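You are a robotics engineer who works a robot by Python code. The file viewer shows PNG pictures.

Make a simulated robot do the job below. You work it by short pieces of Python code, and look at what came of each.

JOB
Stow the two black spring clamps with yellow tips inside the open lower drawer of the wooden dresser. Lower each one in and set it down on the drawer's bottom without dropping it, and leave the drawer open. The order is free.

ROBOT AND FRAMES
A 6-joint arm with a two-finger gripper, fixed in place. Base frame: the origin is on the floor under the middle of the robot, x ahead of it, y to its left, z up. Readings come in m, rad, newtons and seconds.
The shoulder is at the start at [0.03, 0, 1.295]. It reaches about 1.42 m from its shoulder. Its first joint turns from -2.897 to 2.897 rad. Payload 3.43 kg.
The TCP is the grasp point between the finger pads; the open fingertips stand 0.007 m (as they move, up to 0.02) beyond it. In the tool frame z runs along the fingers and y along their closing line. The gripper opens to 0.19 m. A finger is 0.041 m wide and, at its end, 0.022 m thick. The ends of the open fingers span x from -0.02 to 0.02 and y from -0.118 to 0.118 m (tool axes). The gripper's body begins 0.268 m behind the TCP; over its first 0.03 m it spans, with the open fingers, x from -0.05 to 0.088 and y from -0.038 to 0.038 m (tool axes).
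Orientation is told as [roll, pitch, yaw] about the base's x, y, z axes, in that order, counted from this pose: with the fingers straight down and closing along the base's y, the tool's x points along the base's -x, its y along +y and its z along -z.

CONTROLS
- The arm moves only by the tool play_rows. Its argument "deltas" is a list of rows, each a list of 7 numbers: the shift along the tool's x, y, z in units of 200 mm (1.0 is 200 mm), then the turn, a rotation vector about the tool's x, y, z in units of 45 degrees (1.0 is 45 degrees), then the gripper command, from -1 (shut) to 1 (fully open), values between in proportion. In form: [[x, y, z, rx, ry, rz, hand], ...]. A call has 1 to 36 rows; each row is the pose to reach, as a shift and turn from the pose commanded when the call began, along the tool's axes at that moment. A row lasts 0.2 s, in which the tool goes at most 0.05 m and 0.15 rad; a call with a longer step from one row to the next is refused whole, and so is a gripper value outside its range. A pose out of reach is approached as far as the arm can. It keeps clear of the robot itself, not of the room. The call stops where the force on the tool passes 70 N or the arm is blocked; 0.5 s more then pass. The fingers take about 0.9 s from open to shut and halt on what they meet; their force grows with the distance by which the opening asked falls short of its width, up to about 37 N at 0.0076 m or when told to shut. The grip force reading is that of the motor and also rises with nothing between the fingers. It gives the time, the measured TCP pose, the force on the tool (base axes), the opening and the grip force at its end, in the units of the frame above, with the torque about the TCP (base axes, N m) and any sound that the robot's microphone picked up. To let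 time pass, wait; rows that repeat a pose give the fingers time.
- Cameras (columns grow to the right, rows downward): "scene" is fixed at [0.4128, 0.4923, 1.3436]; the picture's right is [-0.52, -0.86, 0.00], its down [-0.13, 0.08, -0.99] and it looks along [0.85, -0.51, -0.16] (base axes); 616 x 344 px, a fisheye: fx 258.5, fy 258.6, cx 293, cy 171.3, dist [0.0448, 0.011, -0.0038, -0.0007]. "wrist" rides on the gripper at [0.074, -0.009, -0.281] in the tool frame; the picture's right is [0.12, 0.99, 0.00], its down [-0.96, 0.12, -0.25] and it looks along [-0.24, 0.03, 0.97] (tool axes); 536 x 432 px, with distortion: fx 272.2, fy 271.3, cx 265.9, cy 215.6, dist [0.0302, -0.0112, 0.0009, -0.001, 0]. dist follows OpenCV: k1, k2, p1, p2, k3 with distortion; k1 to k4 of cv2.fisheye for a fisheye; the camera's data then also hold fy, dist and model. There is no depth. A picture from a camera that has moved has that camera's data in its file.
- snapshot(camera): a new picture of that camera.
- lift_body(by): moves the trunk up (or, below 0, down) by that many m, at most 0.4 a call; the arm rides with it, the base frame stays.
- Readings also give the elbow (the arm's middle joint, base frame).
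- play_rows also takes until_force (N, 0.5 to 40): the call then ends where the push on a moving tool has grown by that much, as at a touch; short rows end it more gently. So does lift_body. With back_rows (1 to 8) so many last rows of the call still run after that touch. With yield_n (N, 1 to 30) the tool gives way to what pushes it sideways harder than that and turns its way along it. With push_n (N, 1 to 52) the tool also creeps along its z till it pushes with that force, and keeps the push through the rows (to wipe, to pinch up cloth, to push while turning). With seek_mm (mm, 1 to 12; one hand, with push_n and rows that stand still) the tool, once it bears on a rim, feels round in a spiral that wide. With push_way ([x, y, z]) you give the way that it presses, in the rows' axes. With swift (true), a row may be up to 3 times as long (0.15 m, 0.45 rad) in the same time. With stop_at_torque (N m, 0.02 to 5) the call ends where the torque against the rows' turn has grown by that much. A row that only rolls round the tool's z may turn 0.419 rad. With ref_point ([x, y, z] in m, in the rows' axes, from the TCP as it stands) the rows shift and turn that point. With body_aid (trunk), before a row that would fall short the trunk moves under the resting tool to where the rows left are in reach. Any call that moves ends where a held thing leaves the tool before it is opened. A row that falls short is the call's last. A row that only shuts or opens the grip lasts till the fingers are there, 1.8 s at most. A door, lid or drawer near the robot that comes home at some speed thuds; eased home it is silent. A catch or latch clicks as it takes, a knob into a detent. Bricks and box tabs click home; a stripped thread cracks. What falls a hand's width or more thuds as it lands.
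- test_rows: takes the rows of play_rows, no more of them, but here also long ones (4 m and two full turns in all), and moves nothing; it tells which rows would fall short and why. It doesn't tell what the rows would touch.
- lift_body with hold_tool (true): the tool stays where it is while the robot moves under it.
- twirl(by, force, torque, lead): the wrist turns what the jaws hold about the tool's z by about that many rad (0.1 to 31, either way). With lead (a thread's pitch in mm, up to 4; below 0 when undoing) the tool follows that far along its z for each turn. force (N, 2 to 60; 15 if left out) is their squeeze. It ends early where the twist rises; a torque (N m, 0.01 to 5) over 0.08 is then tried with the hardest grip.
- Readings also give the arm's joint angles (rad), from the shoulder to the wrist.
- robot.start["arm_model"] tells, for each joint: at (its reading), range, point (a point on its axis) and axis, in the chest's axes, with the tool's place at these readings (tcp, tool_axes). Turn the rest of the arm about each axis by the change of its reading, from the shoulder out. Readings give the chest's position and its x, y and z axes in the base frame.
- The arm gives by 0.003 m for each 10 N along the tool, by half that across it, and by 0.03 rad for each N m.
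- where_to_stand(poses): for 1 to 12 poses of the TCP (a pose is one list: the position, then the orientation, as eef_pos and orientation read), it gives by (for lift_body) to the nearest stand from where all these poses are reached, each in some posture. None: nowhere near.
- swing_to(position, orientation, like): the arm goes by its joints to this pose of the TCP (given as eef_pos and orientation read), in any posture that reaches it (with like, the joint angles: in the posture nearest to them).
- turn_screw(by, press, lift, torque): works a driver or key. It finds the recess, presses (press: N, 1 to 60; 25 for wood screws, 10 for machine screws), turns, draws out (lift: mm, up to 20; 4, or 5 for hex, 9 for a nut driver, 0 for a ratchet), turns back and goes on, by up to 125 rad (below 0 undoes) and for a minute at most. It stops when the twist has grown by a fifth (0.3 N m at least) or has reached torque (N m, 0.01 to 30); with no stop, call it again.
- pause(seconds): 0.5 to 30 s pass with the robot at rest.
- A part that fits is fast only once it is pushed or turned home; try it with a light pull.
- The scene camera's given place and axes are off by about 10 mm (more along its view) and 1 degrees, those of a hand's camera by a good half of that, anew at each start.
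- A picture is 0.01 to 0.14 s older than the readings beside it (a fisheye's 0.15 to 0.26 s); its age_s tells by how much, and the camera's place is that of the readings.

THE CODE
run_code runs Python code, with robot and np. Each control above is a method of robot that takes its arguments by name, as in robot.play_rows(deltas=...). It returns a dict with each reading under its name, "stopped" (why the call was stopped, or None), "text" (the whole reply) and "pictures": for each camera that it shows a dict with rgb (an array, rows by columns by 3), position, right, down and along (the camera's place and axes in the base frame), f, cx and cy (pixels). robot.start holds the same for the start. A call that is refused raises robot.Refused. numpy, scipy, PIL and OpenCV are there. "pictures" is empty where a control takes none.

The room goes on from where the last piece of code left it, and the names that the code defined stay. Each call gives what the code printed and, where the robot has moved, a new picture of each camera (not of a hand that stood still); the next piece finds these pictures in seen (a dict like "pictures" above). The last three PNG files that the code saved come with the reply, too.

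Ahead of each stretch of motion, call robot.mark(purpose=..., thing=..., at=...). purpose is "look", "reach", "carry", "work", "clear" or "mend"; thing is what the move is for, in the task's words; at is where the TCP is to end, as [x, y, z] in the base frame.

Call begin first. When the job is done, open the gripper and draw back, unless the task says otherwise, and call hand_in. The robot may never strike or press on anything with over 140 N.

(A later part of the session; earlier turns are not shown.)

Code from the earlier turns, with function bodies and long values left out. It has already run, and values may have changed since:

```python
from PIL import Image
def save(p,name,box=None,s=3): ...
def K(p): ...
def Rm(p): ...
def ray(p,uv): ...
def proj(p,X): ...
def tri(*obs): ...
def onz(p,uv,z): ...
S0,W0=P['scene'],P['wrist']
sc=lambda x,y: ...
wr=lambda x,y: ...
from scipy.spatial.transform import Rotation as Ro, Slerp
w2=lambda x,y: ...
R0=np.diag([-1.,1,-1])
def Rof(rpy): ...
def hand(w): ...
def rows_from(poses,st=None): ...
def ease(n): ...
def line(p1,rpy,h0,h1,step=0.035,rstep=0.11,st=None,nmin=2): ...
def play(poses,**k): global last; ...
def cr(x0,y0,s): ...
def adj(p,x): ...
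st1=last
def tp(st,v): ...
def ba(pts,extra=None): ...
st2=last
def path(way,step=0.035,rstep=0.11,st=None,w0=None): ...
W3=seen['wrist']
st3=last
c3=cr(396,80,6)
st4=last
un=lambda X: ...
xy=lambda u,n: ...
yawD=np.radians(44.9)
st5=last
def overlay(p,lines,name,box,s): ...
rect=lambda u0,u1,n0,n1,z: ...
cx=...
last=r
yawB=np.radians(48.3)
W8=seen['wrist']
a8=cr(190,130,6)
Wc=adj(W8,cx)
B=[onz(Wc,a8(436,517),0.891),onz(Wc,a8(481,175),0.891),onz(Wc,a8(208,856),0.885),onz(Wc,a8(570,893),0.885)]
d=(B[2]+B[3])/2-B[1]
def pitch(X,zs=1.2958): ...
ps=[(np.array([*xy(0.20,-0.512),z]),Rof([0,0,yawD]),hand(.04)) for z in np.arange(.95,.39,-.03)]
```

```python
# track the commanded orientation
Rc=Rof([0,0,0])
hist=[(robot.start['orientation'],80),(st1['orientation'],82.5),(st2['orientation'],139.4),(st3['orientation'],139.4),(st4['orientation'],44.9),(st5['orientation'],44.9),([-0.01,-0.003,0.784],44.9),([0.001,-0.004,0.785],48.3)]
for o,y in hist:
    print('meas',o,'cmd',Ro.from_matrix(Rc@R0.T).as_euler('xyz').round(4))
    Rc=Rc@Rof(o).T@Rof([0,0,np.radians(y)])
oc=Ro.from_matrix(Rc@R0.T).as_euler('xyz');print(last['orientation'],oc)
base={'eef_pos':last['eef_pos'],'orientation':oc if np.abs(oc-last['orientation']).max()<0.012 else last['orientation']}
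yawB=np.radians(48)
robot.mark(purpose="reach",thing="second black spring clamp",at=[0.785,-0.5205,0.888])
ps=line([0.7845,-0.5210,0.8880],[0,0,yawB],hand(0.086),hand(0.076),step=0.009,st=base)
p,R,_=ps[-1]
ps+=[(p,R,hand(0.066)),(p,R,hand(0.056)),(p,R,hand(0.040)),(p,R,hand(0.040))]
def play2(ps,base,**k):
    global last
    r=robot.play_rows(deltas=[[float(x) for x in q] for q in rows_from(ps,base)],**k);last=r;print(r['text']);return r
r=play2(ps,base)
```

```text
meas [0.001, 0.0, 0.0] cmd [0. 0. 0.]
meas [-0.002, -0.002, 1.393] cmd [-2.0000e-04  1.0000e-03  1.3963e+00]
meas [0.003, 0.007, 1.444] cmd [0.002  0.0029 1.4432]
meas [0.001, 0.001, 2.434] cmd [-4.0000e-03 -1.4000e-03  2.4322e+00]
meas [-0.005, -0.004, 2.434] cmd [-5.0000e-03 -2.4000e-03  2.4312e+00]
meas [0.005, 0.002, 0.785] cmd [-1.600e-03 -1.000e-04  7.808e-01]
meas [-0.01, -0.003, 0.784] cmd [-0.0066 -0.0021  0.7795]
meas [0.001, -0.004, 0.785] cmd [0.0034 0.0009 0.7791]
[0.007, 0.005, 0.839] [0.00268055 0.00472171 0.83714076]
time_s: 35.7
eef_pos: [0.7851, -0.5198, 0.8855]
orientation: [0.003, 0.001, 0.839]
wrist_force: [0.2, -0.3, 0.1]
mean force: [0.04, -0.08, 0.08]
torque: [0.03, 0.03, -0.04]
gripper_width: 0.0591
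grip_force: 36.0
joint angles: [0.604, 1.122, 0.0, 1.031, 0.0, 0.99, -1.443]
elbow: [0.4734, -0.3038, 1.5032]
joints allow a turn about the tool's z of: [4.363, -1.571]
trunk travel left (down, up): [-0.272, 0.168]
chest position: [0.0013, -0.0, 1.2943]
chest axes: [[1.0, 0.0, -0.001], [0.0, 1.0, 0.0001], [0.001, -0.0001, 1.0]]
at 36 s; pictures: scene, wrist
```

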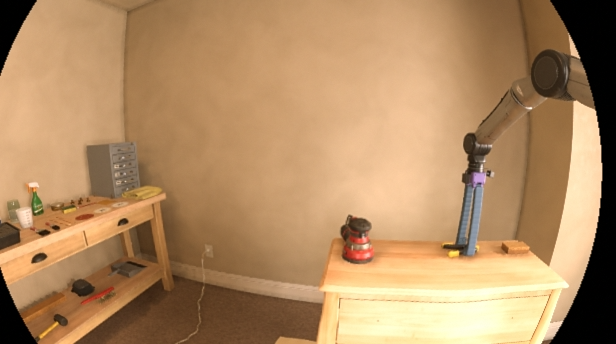

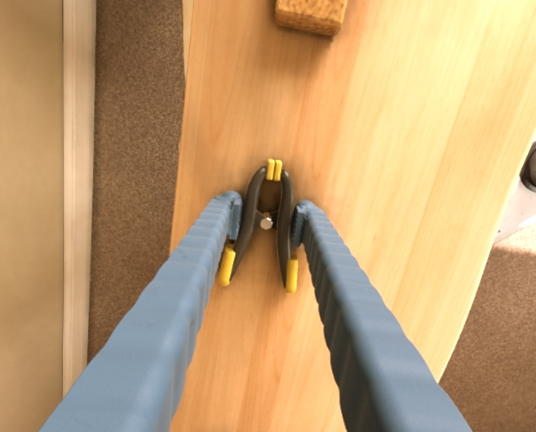

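```python
pB=xy(0.20,-0.510)
base={'eef_pos':last['eef_pos'],'orientation':[0,0,yawB],'gripper_width':0.04}
ps,Q=path([[0.783,-0.518,0.925,yawB,0.04],[0.735,-0.467,0.958,yawB-0.01,0.04],[*xy(0.20,-0.545),0.953,yawD,0.04],[*pB,0.90,yawD,0.04]],step=0.026,st=base)
robot.mark(purpose="carry",thing="second black spring clamp",at=[*pB,0.413])
r=play2(ps,base)
```

```text
time_s: 40.0
eef_pos: [0.501, -0.2212, 0.9002]
orientation: [0.005, -0.001, 0.785]
wrist_force: [-0.5, -0.5, -1.0]
torque: [0.04, 0.0, 0.0]
gripper_width: 0.0591
grip_force: 36.2
joint angles: [0.438, 0.641, 0.0, 2.265, 0.007, 0.239, -1.232]
elbow: [0.3688, -0.1609, 1.7253]
joints allow a turn about the tool's z of: [4.189, -1.745]
trunk travel left (down, up): [-0.272, 0.168]
chest position: [0.0022, -0.0006, 1.2934]
chest axes: [[1.0, 0.0, -0.0008], [0.0, 1.0, 0.0001], [0.0008, -0.0001, 1.0]]
at 40 s; pictures: scene, wrist
```

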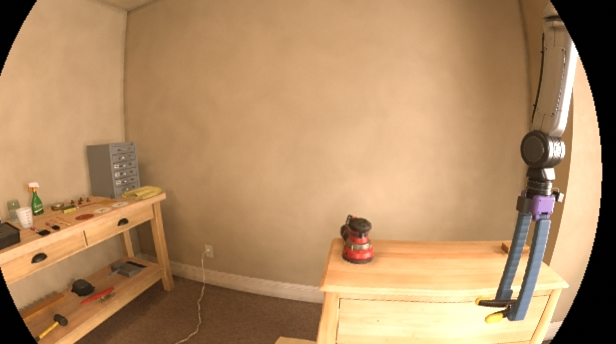

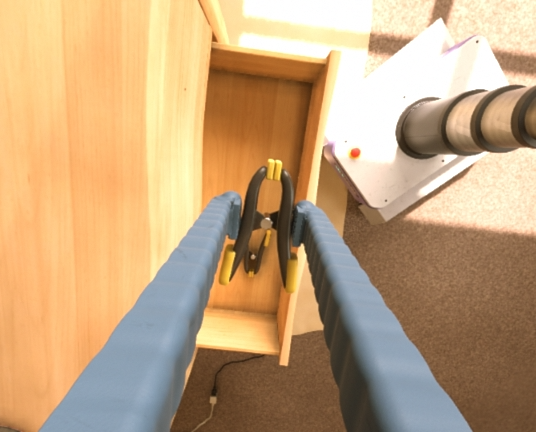

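```python
robot.mark(purpose="carry",thing="second black spring clamp",at=[*pB,0.412])
base={'eef_pos':last['eef_pos'],'orientation':[0,0,yawD]}
r=play2(line([*pB,0.63],[0,0,yawD],hand(.04),hand(.04),step=0.028,st=base),base)
ok=lambda r,z:r['stopped'] is None and np.linalg.norm(np.array(r['eef_pos'])-[*pB,z])<0.008 and abs(r['joint angles'][4])<0.3
if ok(r,0.63):
    base={'eef_pos':[*pB,0.63],'orientation':[0,0,yawD]}
    r=play2(line([*pB,0.430],[0,0,yawD],hand(.04),hand(.04),step=0.023,st=base),base)
    if ok(r,0.43):
        dz=np.cumsum([0.003]*2+[0.002]*12)
        r=robot.play_rows(deltas=[[0,0,float(d/0.2),0,0,0,hand(.04)] for d in dz],until_force=3);last=r;print(r['text'])
```

```text
time_s: 42.4
eef_pos: [0.5029, -0.2194, 0.6291]
orientation: [0.001, 0.002, 0.785]
wrist_force: [0.3, 0.0, -0.5]
torque: [0.01, 0.03, -0.02]
gripper_width: 0.0591
grip_force: 36.0
joint angles: [0.435, 1.164, 0.0, 2.129, 0.002, -0.152, -1.223]
elbow: [0.5201, -0.2299, 1.4787]
joints allow a turn about the tool's z of: [4.189, -1.745]
trunk travel left (down, up): [-0.272, 0.168]
chest position: [0.0027, -0.0008, 1.2934]
chest axes: [[1.0, 0.0, -0.0012], [0.0, 1.0, 0.0002], [0.0012, -0.0002, 1.0]]
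time_s: 44.5
eef_pos: [0.5043, -0.2225, 0.4307]
orientation: [-0.001, 0.002, 0.785]
wrist_force: [0.0, 0.0, -1.3]
torque: [0.0, 0.0, -0.03]
gripper_width: 0.0591
grip_force: 35.5
joint angles: [0.436, 1.525, 0.0, 1.836, 0.003, -0.222, -1.225]
elbow: [0.5466, -0.2422, 1.2775]
joints allow a turn about the tool's z of: [4.189, -1.745]
trunk travel left (down, up): [-0.272, 0.168]
chest position: [0.0026, -0.0006, 1.2934]
chest axes: [[1.0, 0.0, -0.0011], [0.0, 1.0, 0.0], [0.0011, 0.0, 1.0]]
time_s: 47.1
eef_pos: [0.5019, -0.2192, 0.4127]
orientation: [-0.001, 0.0, 0.785]
wrist_force: [0.1, 0.2, -1.4]
torque: [-0.01, 0.0, -0.02]
gripper_width: 0.0591
grip_force: 35.8
joint angles: [0.435, 1.557, 0.0, 1.806, 0.002, -0.223, -1.222]
elbow: [0.5473, -0.2454, 1.258]
joints allow a turn about the tool's z of: [4.189, -1.745]
trunk travel left (down, up): [-0.272, 0.168]
chest position: [0.0025, -0.0006, 1.2934]
chest axes: [[1.0, 0.0, -0.001], [0.0, 1.0, 0.0001], [0.001, -0.0001, 1.0]]
stopped in row 10: the force on the tool changed by as much as was asked; the commanded pose now lies on the row's line, as far along as the tool got
at 47 s; pictures: scene, wrist
```

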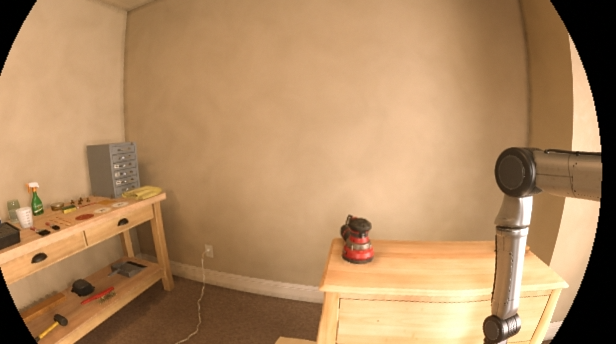

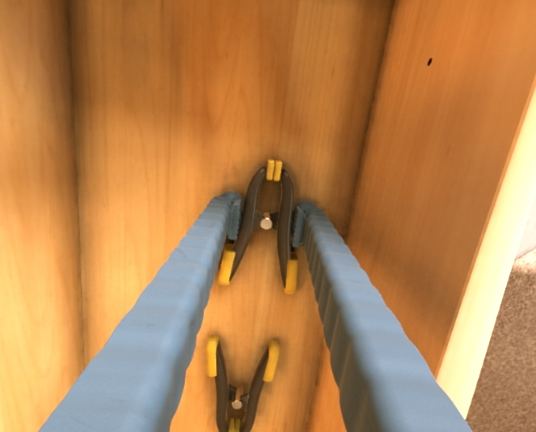

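```python
robot.mark(purpose="clear",thing="second black spring clamp",at=[*pB,0.98])
base={'eef_pos':last['eef_pos'],'orientation':[0,0,yawD]}
p=np.array(last['eef_pos']);R=Rof([0,0,yawD])
ps=[(p,R,hand(w)) for w in (0.061,0.071,0.080,0.080)]
ps+=[(q,Rq,hand(np.interp(q[2],[0.62,0.98],[0.08,0.14]))) for q,Rq,_ in line([*pB,0.98],[0,0,yawD],0,0,step=0.033,st=base)]
r=play2(ps,base)
```

```text
time_s: 52.2
eef_pos: [0.503, -0.2206, 0.9801]
orientation: [0.001, -0.002, 0.787]
wrist_force: [0.4, -0.3, 0.3]
torque: [-0.05, 0.02, 0.02]
gripper_width: 0.1399
grip_force: 0.1
joint angles: [0.44, 0.497, 0.0, 2.244, 0.007, 0.401, -1.234]
elbow: [0.3118, -0.1342, 1.7749]
joints allow a turn about the tool's z of: [4.189, -1.745]
trunk travel left (down, up): [-0.272, 0.168]
chest position: [0.0024, -0.0006, 1.2934]
chest axes: [[1.0, 0.0, -0.001], [0.0, 1.0, 0.0001], [0.001, -0.0001, 1.0]]
at 52 s; pictures: scene, wrist
```

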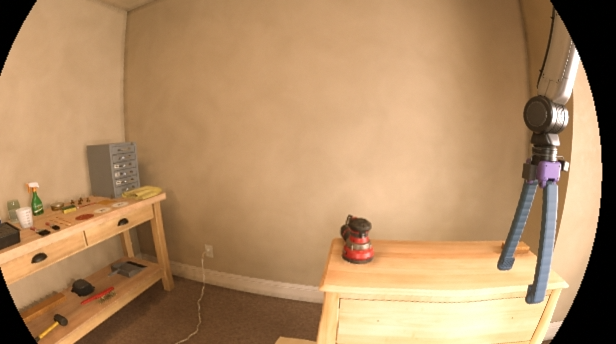

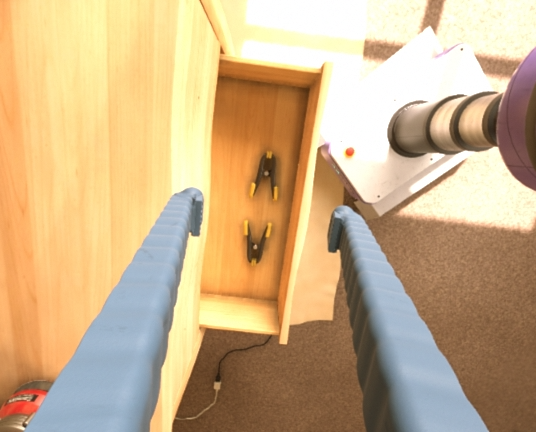

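```python
W9=seen['wrist'];S9=seen['scene']
overlay(W9,[(rect(-.055,.655,-.64,-.417,.394),(0,0,255))],'a.png',(150,20,400,380),3)
Image.fromarray(np.vstack([S0['rgb'][200:344,300:590],S9['rgb'][200:344,300:590]]).astype('uint8')).resize((1015,1008),Image.BICUBIC).save('b.png')
```

```text
at 52 s; pictures: a.png, b.png
```

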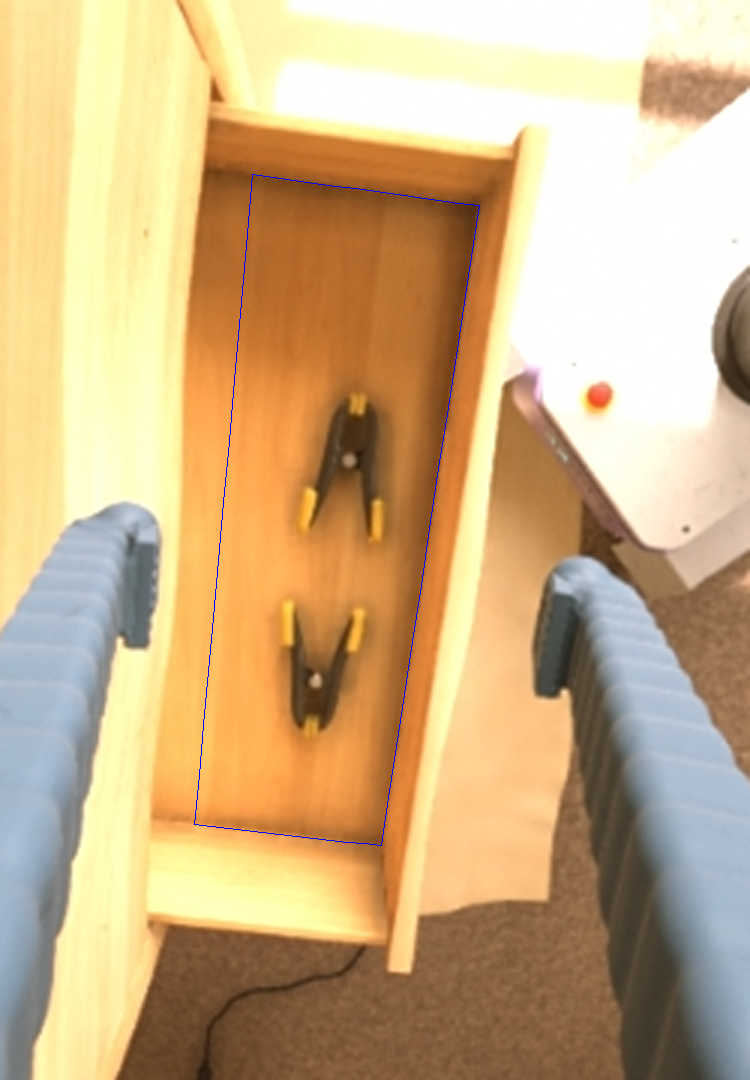

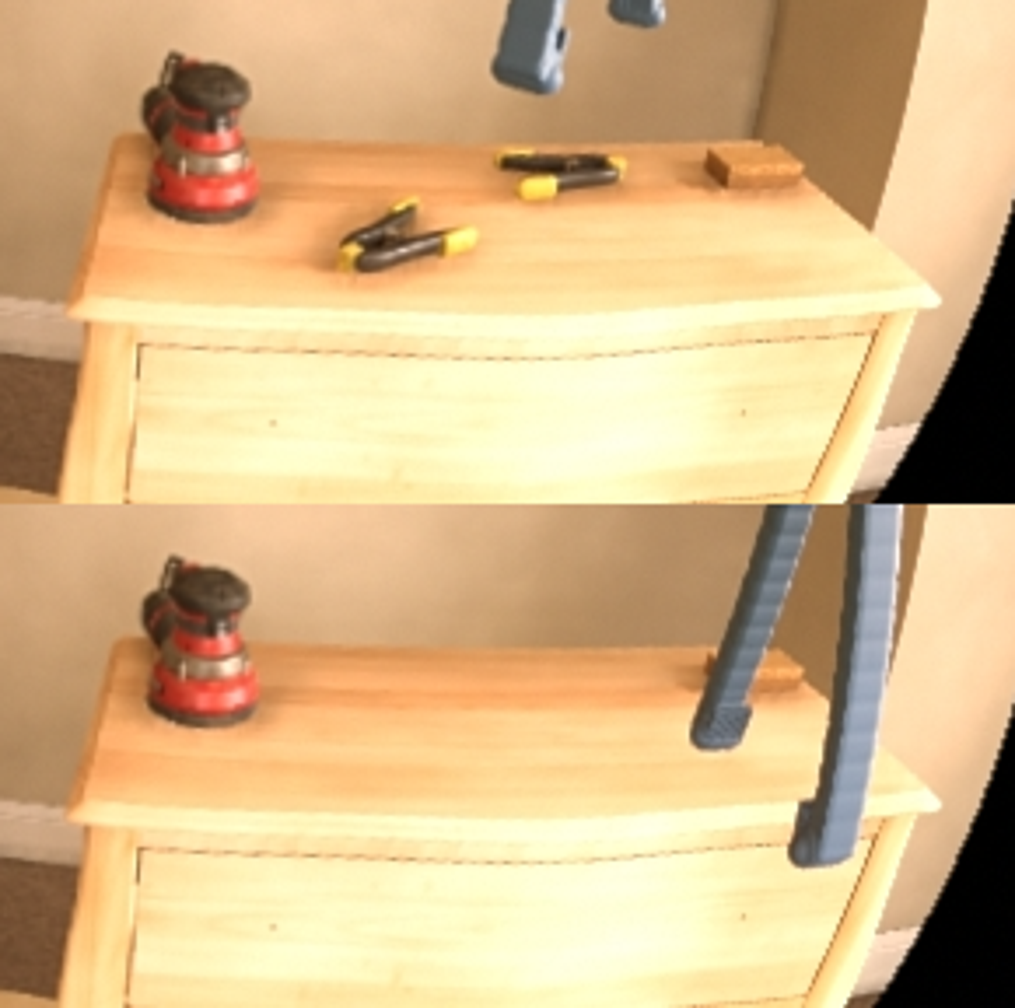

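Request:
hand_in()

```text
Handed in.
```

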